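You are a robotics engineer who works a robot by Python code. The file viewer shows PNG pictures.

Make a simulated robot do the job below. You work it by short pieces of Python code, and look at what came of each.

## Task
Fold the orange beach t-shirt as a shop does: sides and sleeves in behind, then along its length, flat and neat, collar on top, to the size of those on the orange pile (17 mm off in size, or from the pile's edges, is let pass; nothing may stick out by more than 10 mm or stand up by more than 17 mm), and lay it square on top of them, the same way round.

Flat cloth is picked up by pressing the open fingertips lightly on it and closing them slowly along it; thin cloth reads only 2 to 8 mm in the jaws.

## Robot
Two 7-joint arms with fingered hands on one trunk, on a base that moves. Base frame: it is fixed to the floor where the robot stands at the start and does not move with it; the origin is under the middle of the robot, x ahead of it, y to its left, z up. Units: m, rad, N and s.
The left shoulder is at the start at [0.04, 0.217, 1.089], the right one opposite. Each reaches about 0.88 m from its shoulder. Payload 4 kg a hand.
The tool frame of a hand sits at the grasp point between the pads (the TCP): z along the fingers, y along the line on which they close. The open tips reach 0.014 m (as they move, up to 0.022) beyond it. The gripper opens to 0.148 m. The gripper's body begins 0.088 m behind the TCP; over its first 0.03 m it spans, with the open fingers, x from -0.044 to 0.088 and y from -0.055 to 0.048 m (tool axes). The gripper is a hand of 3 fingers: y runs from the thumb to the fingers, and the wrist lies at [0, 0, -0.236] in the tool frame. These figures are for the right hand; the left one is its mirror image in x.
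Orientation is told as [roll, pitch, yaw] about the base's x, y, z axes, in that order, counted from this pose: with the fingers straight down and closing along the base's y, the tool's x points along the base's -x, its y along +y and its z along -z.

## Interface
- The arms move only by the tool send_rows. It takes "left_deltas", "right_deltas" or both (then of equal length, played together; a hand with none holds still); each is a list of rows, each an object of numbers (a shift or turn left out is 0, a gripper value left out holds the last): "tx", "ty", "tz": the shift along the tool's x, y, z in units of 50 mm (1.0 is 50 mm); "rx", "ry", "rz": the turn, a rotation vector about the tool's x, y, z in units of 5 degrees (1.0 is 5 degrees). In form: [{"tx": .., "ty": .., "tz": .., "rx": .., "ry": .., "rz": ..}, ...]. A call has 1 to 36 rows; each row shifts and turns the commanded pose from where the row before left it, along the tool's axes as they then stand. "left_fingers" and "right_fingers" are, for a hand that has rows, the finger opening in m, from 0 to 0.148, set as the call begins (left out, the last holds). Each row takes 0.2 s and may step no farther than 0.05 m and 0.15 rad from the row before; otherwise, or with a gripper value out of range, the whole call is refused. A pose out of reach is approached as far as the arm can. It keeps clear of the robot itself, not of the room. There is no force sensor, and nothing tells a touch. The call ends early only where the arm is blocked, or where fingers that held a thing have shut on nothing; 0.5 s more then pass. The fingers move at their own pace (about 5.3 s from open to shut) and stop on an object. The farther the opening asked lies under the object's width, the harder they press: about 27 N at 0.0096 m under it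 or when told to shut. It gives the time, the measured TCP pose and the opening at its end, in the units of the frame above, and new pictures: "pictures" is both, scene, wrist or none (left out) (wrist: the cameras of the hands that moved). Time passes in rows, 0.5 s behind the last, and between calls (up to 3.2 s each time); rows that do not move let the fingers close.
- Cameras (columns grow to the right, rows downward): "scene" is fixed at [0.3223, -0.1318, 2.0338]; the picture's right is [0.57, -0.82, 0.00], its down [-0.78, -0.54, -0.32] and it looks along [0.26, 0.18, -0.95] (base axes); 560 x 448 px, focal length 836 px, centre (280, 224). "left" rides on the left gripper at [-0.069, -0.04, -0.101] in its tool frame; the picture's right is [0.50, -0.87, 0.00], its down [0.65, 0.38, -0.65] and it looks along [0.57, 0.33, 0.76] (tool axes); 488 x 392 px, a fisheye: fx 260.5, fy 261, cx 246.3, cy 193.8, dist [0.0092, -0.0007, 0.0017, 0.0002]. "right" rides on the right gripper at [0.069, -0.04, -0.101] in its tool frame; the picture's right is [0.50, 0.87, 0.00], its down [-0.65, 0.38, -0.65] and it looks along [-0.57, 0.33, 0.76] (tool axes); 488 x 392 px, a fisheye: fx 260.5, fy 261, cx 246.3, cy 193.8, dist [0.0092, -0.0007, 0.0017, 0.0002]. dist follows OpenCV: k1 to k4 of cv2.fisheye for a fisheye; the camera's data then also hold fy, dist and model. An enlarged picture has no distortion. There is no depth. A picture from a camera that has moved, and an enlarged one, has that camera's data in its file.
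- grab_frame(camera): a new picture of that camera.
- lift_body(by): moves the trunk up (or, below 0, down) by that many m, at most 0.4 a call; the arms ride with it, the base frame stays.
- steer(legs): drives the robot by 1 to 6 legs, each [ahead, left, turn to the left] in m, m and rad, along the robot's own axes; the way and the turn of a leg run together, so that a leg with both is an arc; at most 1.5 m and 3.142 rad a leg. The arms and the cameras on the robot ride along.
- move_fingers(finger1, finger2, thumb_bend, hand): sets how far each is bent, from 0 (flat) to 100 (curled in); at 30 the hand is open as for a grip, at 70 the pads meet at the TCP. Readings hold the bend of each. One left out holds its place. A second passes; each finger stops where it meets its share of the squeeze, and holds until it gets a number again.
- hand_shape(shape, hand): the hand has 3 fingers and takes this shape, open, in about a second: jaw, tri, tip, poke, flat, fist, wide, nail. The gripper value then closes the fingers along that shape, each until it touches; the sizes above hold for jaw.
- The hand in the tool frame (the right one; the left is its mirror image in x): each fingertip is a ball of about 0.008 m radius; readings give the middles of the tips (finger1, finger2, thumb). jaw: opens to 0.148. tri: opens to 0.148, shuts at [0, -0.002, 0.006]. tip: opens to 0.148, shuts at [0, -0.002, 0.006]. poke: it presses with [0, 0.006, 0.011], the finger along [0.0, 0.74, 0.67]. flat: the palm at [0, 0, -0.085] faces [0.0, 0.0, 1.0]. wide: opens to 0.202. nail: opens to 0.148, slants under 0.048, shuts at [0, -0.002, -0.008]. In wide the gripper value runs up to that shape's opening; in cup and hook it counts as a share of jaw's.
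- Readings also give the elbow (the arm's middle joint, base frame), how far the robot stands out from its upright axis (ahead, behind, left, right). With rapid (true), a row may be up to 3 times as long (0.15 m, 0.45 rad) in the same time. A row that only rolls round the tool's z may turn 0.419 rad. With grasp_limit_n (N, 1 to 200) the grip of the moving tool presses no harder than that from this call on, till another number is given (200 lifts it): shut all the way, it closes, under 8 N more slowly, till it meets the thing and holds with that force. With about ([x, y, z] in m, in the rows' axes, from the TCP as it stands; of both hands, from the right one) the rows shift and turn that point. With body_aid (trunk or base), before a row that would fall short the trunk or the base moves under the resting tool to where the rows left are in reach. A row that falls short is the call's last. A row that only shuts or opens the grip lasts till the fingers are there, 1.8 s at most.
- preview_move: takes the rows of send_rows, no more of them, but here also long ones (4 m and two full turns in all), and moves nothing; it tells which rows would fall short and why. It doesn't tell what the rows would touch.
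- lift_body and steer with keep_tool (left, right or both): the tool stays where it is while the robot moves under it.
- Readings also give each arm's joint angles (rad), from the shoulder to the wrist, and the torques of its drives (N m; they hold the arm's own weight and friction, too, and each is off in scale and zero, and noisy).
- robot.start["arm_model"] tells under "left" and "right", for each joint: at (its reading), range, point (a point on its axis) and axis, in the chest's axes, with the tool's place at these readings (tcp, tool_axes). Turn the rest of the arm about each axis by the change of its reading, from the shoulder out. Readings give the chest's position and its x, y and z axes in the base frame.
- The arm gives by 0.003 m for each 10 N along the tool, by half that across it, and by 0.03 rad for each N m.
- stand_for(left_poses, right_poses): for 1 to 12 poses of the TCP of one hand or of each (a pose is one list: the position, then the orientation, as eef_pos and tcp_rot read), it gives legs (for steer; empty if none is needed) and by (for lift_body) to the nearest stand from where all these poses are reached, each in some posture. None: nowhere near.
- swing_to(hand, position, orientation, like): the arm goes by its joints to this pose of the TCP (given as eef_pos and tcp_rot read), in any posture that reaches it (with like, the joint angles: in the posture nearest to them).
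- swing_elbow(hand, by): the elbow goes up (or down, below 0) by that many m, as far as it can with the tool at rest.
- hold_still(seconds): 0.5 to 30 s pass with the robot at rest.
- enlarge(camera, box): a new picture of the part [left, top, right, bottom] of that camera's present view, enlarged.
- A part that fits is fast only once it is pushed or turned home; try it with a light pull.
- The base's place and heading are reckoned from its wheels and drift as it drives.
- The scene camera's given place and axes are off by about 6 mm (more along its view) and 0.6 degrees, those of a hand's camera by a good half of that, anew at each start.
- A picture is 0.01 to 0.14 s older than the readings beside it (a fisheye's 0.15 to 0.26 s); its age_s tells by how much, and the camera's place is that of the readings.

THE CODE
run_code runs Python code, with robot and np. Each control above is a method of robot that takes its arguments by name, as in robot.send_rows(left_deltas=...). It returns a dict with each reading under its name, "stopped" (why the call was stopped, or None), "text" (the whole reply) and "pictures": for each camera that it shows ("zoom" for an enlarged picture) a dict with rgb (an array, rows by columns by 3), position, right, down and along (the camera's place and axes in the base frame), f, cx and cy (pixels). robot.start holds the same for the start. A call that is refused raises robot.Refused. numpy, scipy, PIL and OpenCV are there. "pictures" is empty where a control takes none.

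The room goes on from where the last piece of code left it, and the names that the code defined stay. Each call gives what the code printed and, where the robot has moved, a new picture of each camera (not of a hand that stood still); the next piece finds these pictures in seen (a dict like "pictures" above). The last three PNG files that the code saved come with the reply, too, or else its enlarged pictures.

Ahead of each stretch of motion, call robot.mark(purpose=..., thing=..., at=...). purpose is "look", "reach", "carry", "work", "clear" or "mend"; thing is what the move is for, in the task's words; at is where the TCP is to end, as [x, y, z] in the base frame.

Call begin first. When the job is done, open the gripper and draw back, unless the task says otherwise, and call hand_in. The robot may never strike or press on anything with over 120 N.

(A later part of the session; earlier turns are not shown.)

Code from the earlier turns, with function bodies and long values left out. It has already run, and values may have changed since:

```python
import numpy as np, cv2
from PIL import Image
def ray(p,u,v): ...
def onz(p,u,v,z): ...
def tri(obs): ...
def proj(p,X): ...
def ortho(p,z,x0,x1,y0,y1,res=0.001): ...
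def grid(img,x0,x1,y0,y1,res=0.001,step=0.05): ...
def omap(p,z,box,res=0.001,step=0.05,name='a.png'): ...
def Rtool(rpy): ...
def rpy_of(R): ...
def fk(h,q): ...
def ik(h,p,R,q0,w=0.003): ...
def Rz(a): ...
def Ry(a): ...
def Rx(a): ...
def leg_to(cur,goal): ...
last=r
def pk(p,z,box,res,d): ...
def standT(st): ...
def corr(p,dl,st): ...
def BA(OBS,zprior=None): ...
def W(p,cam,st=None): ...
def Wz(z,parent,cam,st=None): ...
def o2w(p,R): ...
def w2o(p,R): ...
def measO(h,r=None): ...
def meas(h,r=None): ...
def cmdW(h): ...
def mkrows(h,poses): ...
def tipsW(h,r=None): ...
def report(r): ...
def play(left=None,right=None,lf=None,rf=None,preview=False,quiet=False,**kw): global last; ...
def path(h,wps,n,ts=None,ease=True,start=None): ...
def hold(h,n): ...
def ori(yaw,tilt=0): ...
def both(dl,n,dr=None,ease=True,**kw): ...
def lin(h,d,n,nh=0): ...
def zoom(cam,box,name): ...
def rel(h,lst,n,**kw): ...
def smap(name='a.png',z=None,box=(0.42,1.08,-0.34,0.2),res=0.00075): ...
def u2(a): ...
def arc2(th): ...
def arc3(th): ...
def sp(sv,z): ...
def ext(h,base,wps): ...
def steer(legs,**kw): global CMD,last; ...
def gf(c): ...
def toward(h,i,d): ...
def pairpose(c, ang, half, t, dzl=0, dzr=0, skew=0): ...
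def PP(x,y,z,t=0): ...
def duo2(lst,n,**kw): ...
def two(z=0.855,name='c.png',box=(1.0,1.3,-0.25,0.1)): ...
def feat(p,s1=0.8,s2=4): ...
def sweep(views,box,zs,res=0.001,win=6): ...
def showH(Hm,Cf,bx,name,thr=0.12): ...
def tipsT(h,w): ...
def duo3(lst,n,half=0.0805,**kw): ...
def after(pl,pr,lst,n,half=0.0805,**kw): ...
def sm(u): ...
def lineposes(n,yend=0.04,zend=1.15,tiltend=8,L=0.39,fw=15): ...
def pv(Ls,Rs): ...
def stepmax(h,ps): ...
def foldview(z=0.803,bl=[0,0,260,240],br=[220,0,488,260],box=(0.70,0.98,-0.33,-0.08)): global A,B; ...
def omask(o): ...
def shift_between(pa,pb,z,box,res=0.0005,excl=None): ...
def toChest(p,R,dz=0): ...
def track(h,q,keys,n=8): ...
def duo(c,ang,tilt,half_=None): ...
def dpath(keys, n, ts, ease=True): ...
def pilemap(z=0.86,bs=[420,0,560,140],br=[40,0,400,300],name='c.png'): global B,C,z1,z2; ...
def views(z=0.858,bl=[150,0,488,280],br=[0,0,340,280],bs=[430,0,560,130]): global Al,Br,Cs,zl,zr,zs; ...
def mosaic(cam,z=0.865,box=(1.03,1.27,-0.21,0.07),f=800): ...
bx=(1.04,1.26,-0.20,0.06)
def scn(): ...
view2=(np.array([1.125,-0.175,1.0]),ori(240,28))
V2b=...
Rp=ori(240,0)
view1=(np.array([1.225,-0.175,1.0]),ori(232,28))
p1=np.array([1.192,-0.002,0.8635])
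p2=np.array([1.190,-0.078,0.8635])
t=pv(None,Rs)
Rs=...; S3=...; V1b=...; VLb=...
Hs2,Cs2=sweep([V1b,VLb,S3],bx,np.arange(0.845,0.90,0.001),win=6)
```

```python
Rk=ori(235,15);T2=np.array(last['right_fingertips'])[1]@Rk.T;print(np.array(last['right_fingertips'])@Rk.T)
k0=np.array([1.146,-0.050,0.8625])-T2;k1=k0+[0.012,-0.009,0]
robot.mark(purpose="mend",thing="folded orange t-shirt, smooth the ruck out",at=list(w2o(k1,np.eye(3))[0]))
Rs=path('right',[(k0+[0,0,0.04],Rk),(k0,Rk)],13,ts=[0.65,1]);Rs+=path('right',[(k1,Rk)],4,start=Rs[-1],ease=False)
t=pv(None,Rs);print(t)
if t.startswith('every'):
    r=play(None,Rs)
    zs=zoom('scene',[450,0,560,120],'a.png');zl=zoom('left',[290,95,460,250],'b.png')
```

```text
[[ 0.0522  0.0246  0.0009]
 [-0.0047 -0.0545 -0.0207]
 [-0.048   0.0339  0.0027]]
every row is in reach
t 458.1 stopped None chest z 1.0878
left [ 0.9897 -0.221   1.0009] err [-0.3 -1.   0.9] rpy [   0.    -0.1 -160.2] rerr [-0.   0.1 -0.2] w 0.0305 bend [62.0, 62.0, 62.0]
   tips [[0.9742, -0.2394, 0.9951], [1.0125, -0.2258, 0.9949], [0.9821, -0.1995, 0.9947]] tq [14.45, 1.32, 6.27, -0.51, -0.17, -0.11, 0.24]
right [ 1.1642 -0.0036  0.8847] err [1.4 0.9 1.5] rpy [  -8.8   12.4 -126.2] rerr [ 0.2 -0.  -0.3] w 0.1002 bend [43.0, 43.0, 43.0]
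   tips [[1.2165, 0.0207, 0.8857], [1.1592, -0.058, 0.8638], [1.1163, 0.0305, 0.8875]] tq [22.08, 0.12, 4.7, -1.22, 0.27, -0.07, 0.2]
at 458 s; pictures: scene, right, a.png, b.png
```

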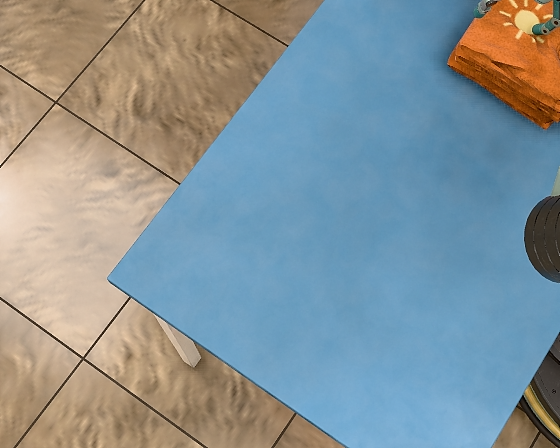

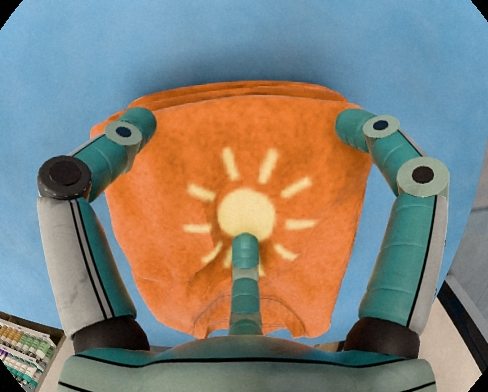

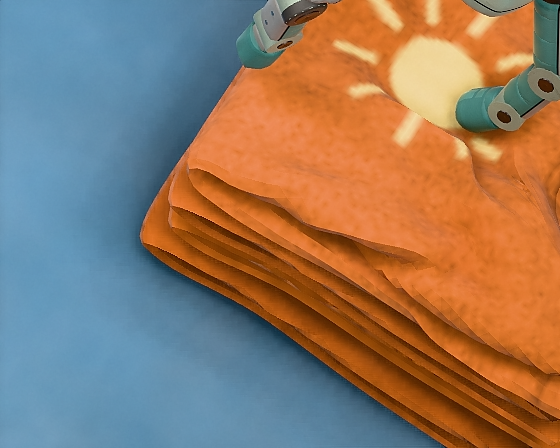

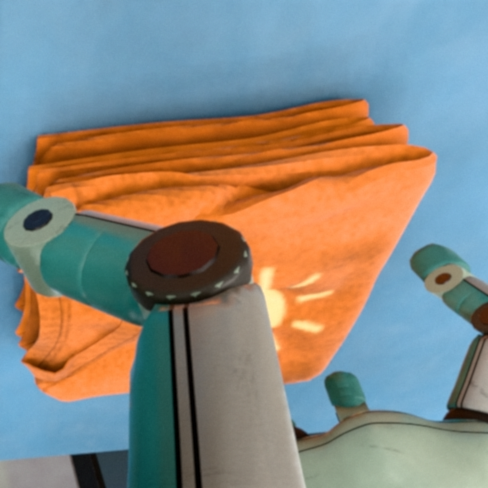

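```python
robot.mark(purpose="clear",thing="folded orange t-shirt",at=list(w2o(view2[0],np.eye(3))[0]))
Rs=path('right',[(k1+[0,0,0.045],Rk),view2],12,ts=[0.35,1]);r=play(None,Rs,quiet=True)
V2c=mosaic('right');S4=scn();zs=zoom('scene',[450,0,560,120],'a.png');Image.fromarray(V2c['rgb']).save('b.png')
Hs,Cs_=sweep([V2c,S4],bx,np.arange(0.845,0.89,0.001),win=6);showH(Hs,Cs_,bx,'c.png')
```

```text
at 461 s; pictures: scene, right, a.png, b.png, c.png
```

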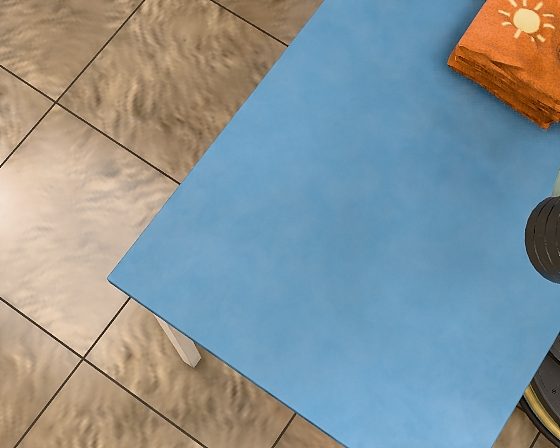

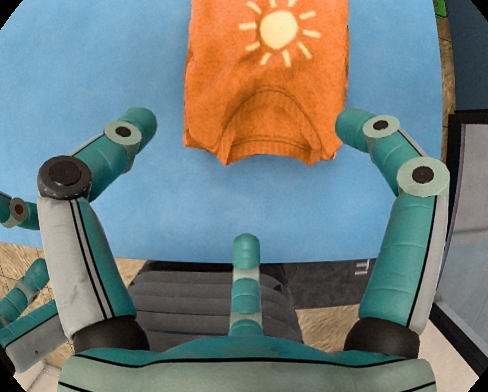

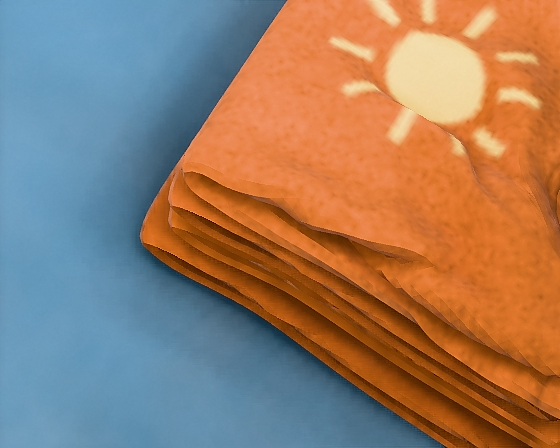

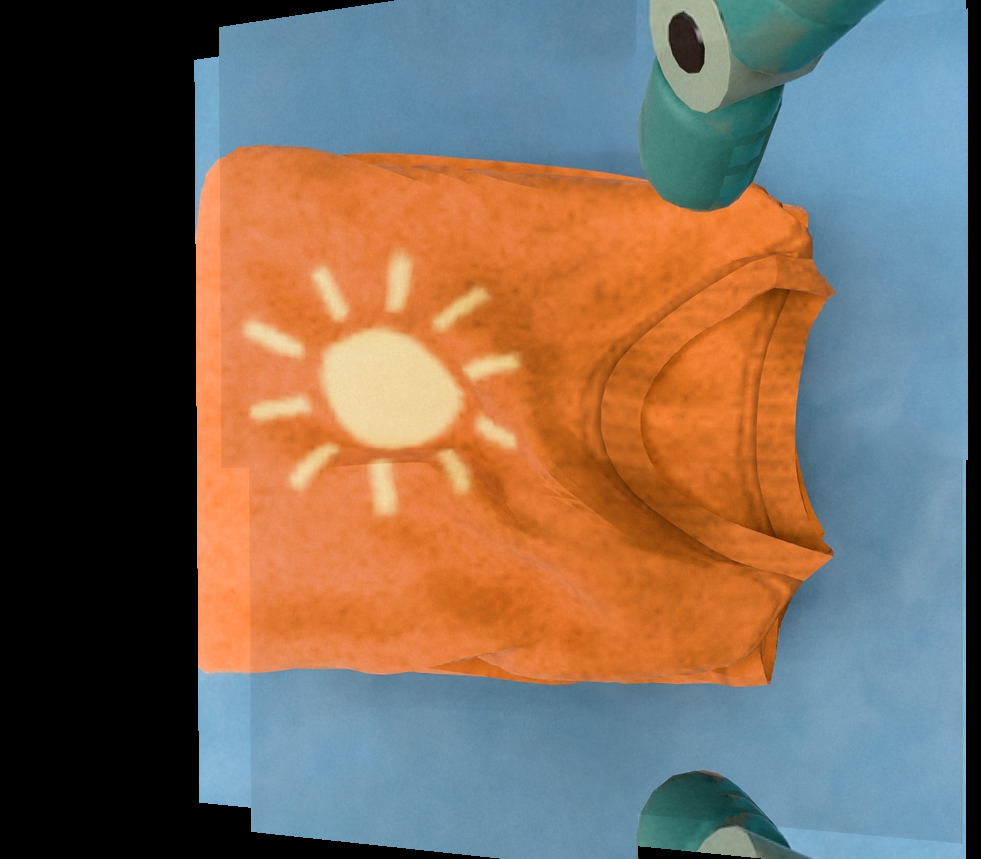

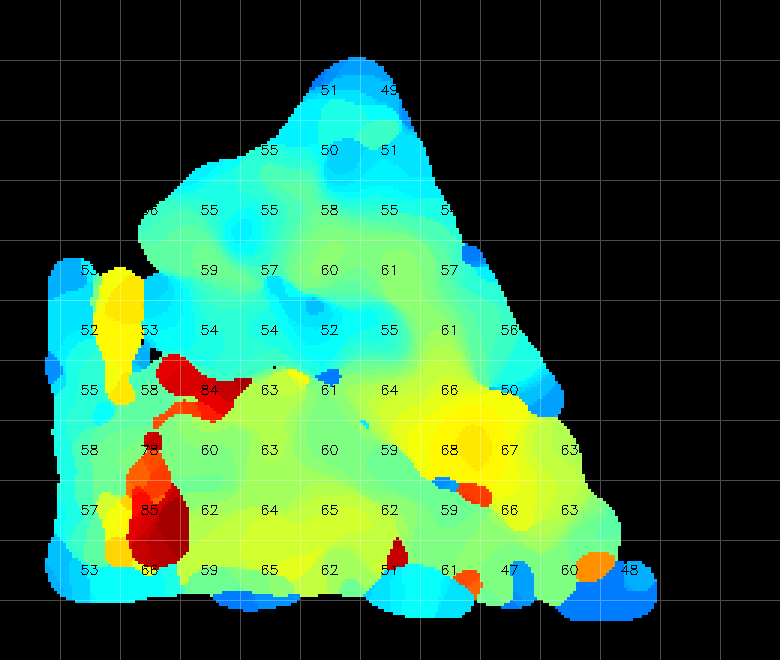

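```python
Hs,Cs_=sweep([V1b,V2c],(1.06,1.26,-0.20,-0.08),np.arange(0.845,0.895,0.001),win=4);showH(Hs,Cs_,(1.06,1.26,-0.20,-0.08),'c.png')
zr=zoom('right',[255,90,365,190],'a.png');zl=zoom('left',[290,170,380,255],'b.png')
```

```text
at 461 s; pictures: c.png, a.png, b.png
```

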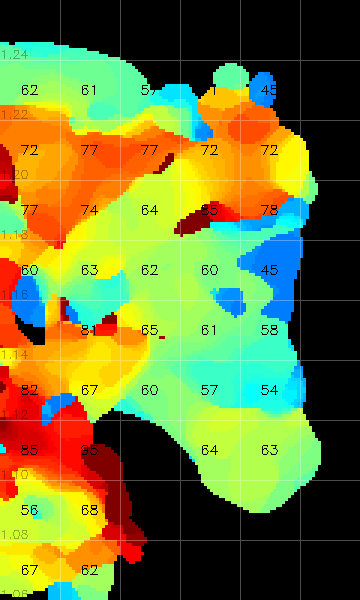

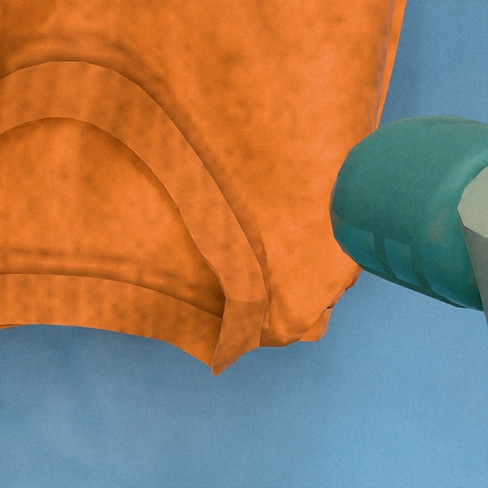

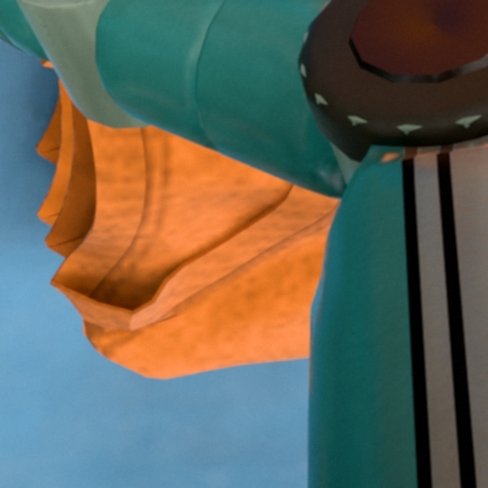

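```python
Rp=ori(210,0);p1=np.array([1.144,-0.147,0.8635])
print(np.array(last['right_fingertips'])@Rp.T+p1)
robot.mark(purpose="work",thing="folded orange t-shirt, pat the shoulders flat",at=list(w2o(p1,np.eye(3))[0]))
Rs=path('right',[(p1+[0,0,0.045],Rp),(p1,Rp)],13,ts=[0.65,1]);Rs+=[Rs[-1]]*3
t=pv(None,Rs);print(t)
if t.startswith('every'):
    r=play(None,Rs)
    robot.mark(purpose="clear",thing="folded orange t-shirt",at=list(w2o(view2[0],np.eye(3))[0]))
    Rs=path('right',[(p1+[0,0,0.03],Rp),(p1+[0,0,0.055],Rp),view2],13,ts=[0.25,0.4,1]);r=play(None,Rs,quiet=True)
    V2d=mosaic('right');S5=scn();zs=zoom('scene',[450,0,560,130],'a.png');Image.fromarray(V2d['rgb']).save('b.png');VLd=mosaic('left')
    Hs,Cs_=sweep([V2d,S5],bx,np.arange(0.845,0.885,0.001),win=6);showH(Hs,Cs_,bx,'c.png');a_=np.array(Image.open('c.png'))
    Hs2,Cs2=sweep([V2d,VLd],bx,np.arange(0.845,0.89,0.001),win=5);showH(Hs2,Cs2,bx,'c.png')
    Image.fromarray(np.hstack([a_,np.array(Image.open('c.png'))])).save('c.png')
```

```text
[[ 1.2015 -0.1473  0.858 ]
 [ 1.1152 -0.1976  0.8576]
 [ 1.1147 -0.0964  0.8573]]
every row is in reach
t 464.4 stopped None chest z 1.087
left [ 0.9897 -0.2212  1.0009] err [-0.3 -1.2  0.9] rpy [   0.    -0.1 -160.2] rerr [-0.   0.1 -0.2] w 0.0305 bend [62.0, 62.0, 62.0]
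   tips [[0.9742, -0.2396, 0.9951], [1.0125, -0.226, 0.9949], [0.9821, -0.1997, 0.9947]] tq [15.15, 1.52, 6.25, -0.97, -0.05, -0.33, 0.12]
right [ 1.1448 -0.1463  0.8662] err [0.8 0.7 2.7] rpy [  -0.3    0.1 -150.1] rerr [ 0.3  0.  -0.1] w 0.1007 bend [43.0, 43.0, 43.0]
   tips [[1.2023, -0.1467, 0.8607], [1.116, -0.1967, 0.8601], [1.1156, -0.0955, 0.8603]] tq [18.81, 0.44, 3.82, -0.48, 0.33, 0.01, 0.24]
at 468 s; pictures: scene, a.png, b.png, c.png
```

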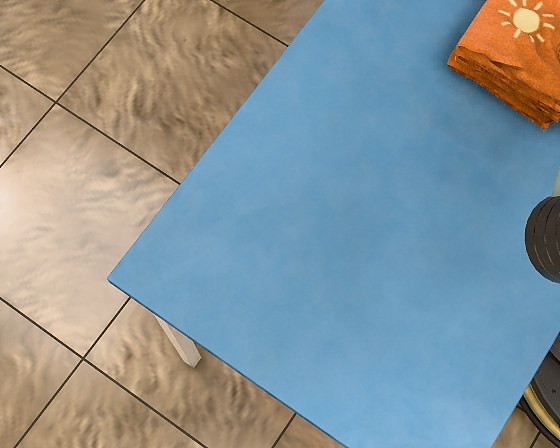

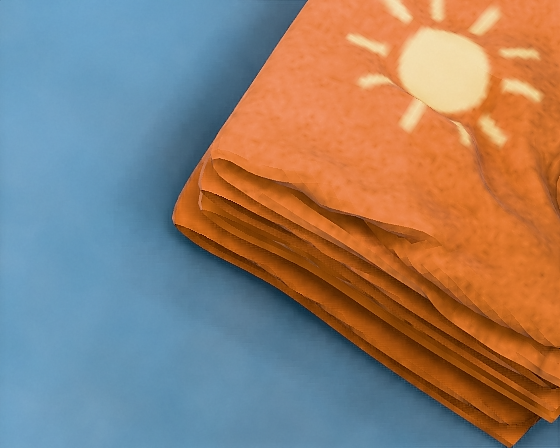

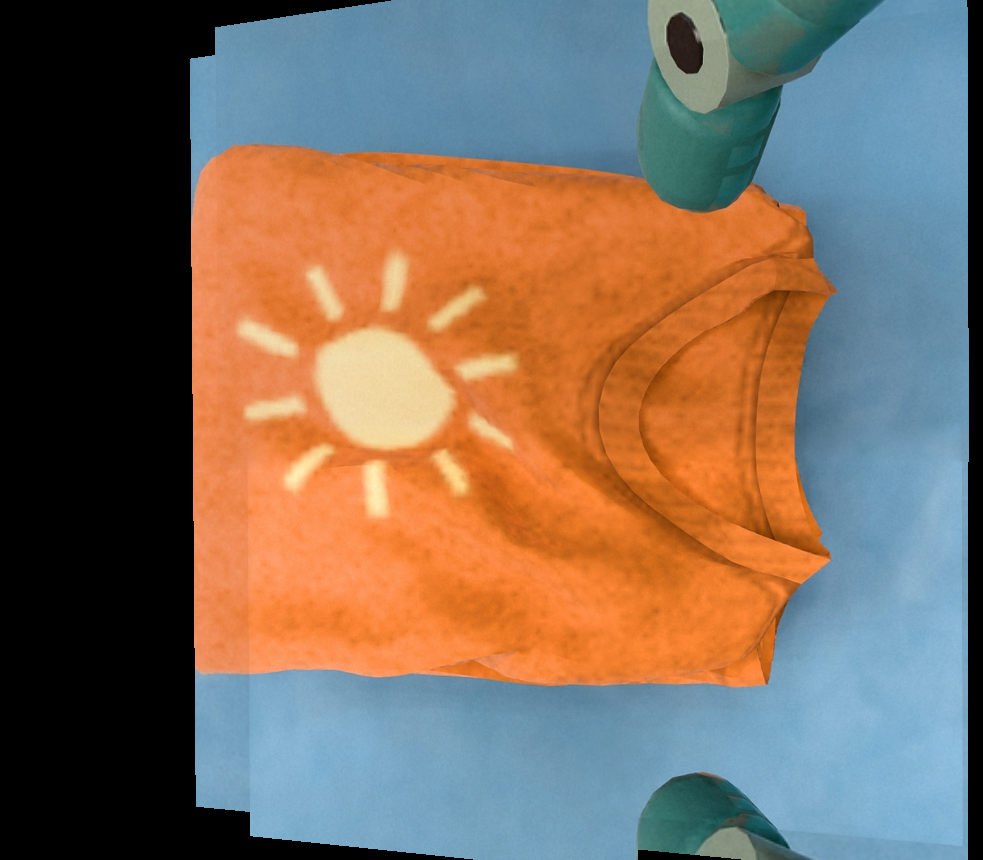

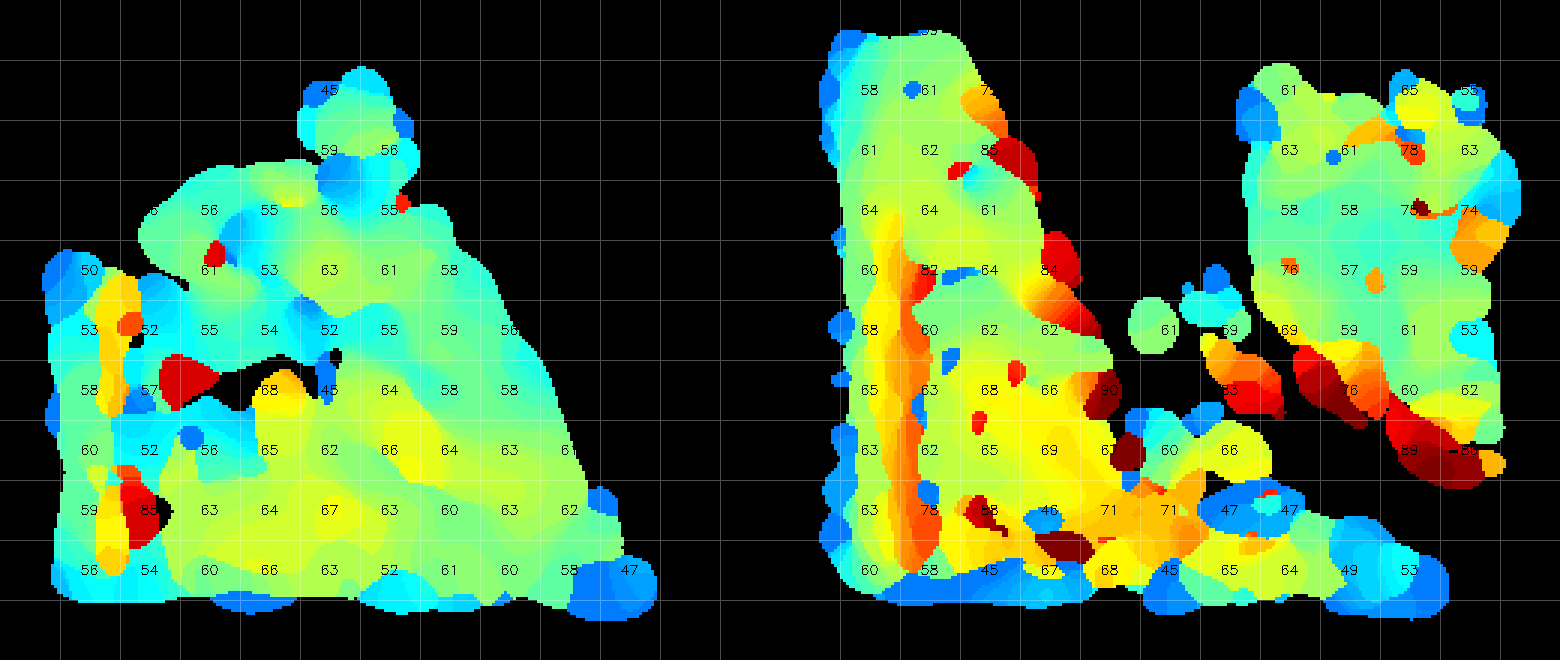

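```python
eR=np.array([1.24,-0.205,1.05]);eL=np.array([0.93,-0.25,1.04])
robot.mark(purpose="clear",thing="folded orange t-shirt",at=list(w2o(eR,np.eye(3))[0]))
Rs=path('right',[(eR,ori(232,22))],12);Ls=path('left',[(eL,ori(200,0))],12)
t=pv(Ls,Rs);print(t)
if t.startswith('every'):
    r=play(Ls,Rs,lf=0.12,rf=0.13)
    V1e=mosaic('right');Image.fromarray(V1e['rgb']).save('b.png')
    Hs,Cs_=sweep([V1e,V2d],bx,np.arange(0.845,0.89,0.001),win=5);showH(Hs,Cs_,bx,'c.png')
    zl=zoom('left',[270,110,430,270],'a.png')
```

```text
every row is in reach
t 471.2 stopped None chest z 1.087
left [ 0.9301 -0.2514  1.0415] err [ 0.1 -1.4  1.5] rpy [   0.    -0.1 -160.2] rerr [-0.   0.1 -0.2] w 0.1185 bend [38.0, 38.0, 39.0]
   tips [[0.886, -0.3032, 1.0356], [0.9975, -0.2635, 1.0353], [0.9077, -0.1875, 1.0353]] tq [12.81, -1.01, 5.47, -1.4, -0.16, -0.26, 0.25]
right [ 1.242  -0.2048  1.0507] err [2.  0.2 0.7] rpy [ -14.2   17.2 -130.1] rerr [0.2 0.2 0.1] w 0.1296 bend [35.0, 35.0, 35.0]
   tips [[1.3092, -0.1768, 1.0554], [1.2317, -0.269, 1.0185], [1.1848, -0.1611, 1.0611]] tq [13.93, -2.92, 3.31, -3.67, 0.14, -0.24, 0.22]
at 471 s; pictures: scene, right, left, b.png, c.png, a.png
```

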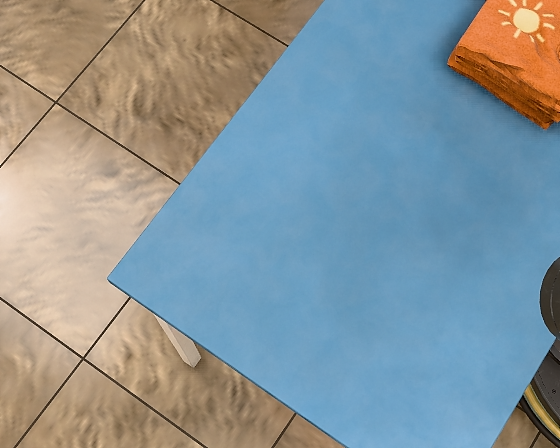

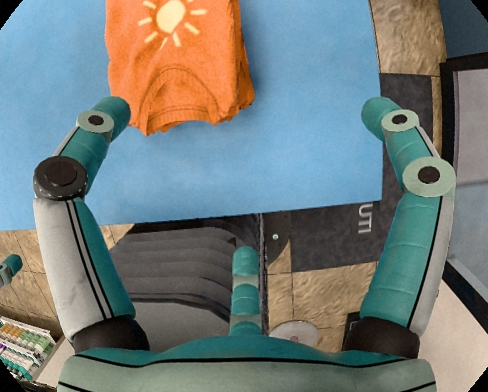

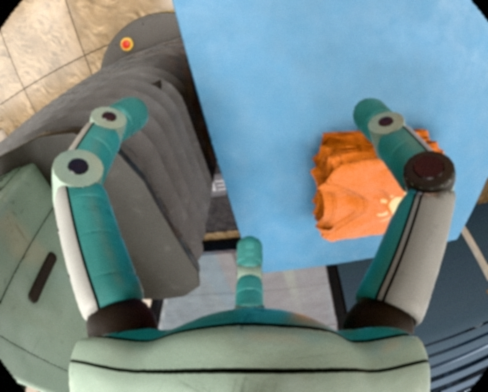

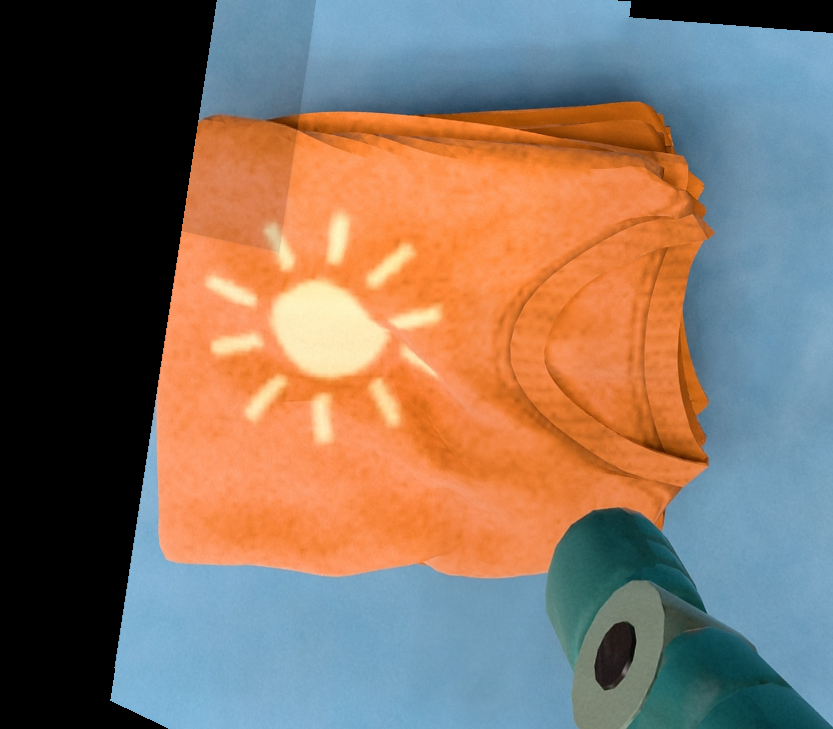

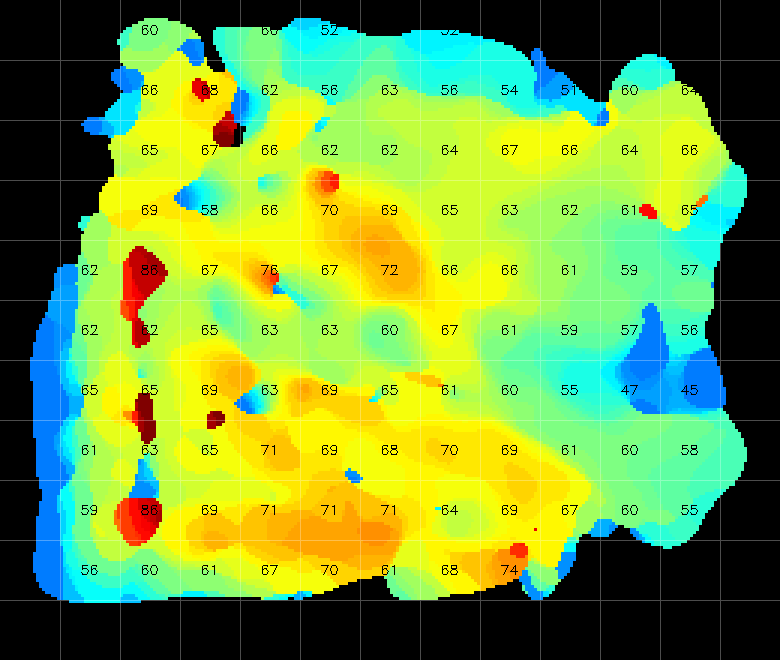

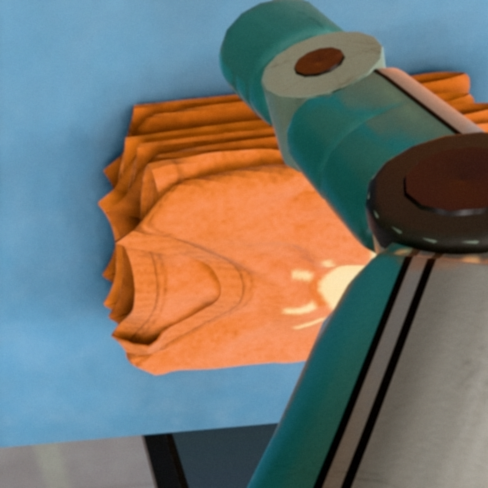

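Request:
hand_in()

```text
Handed in.
```

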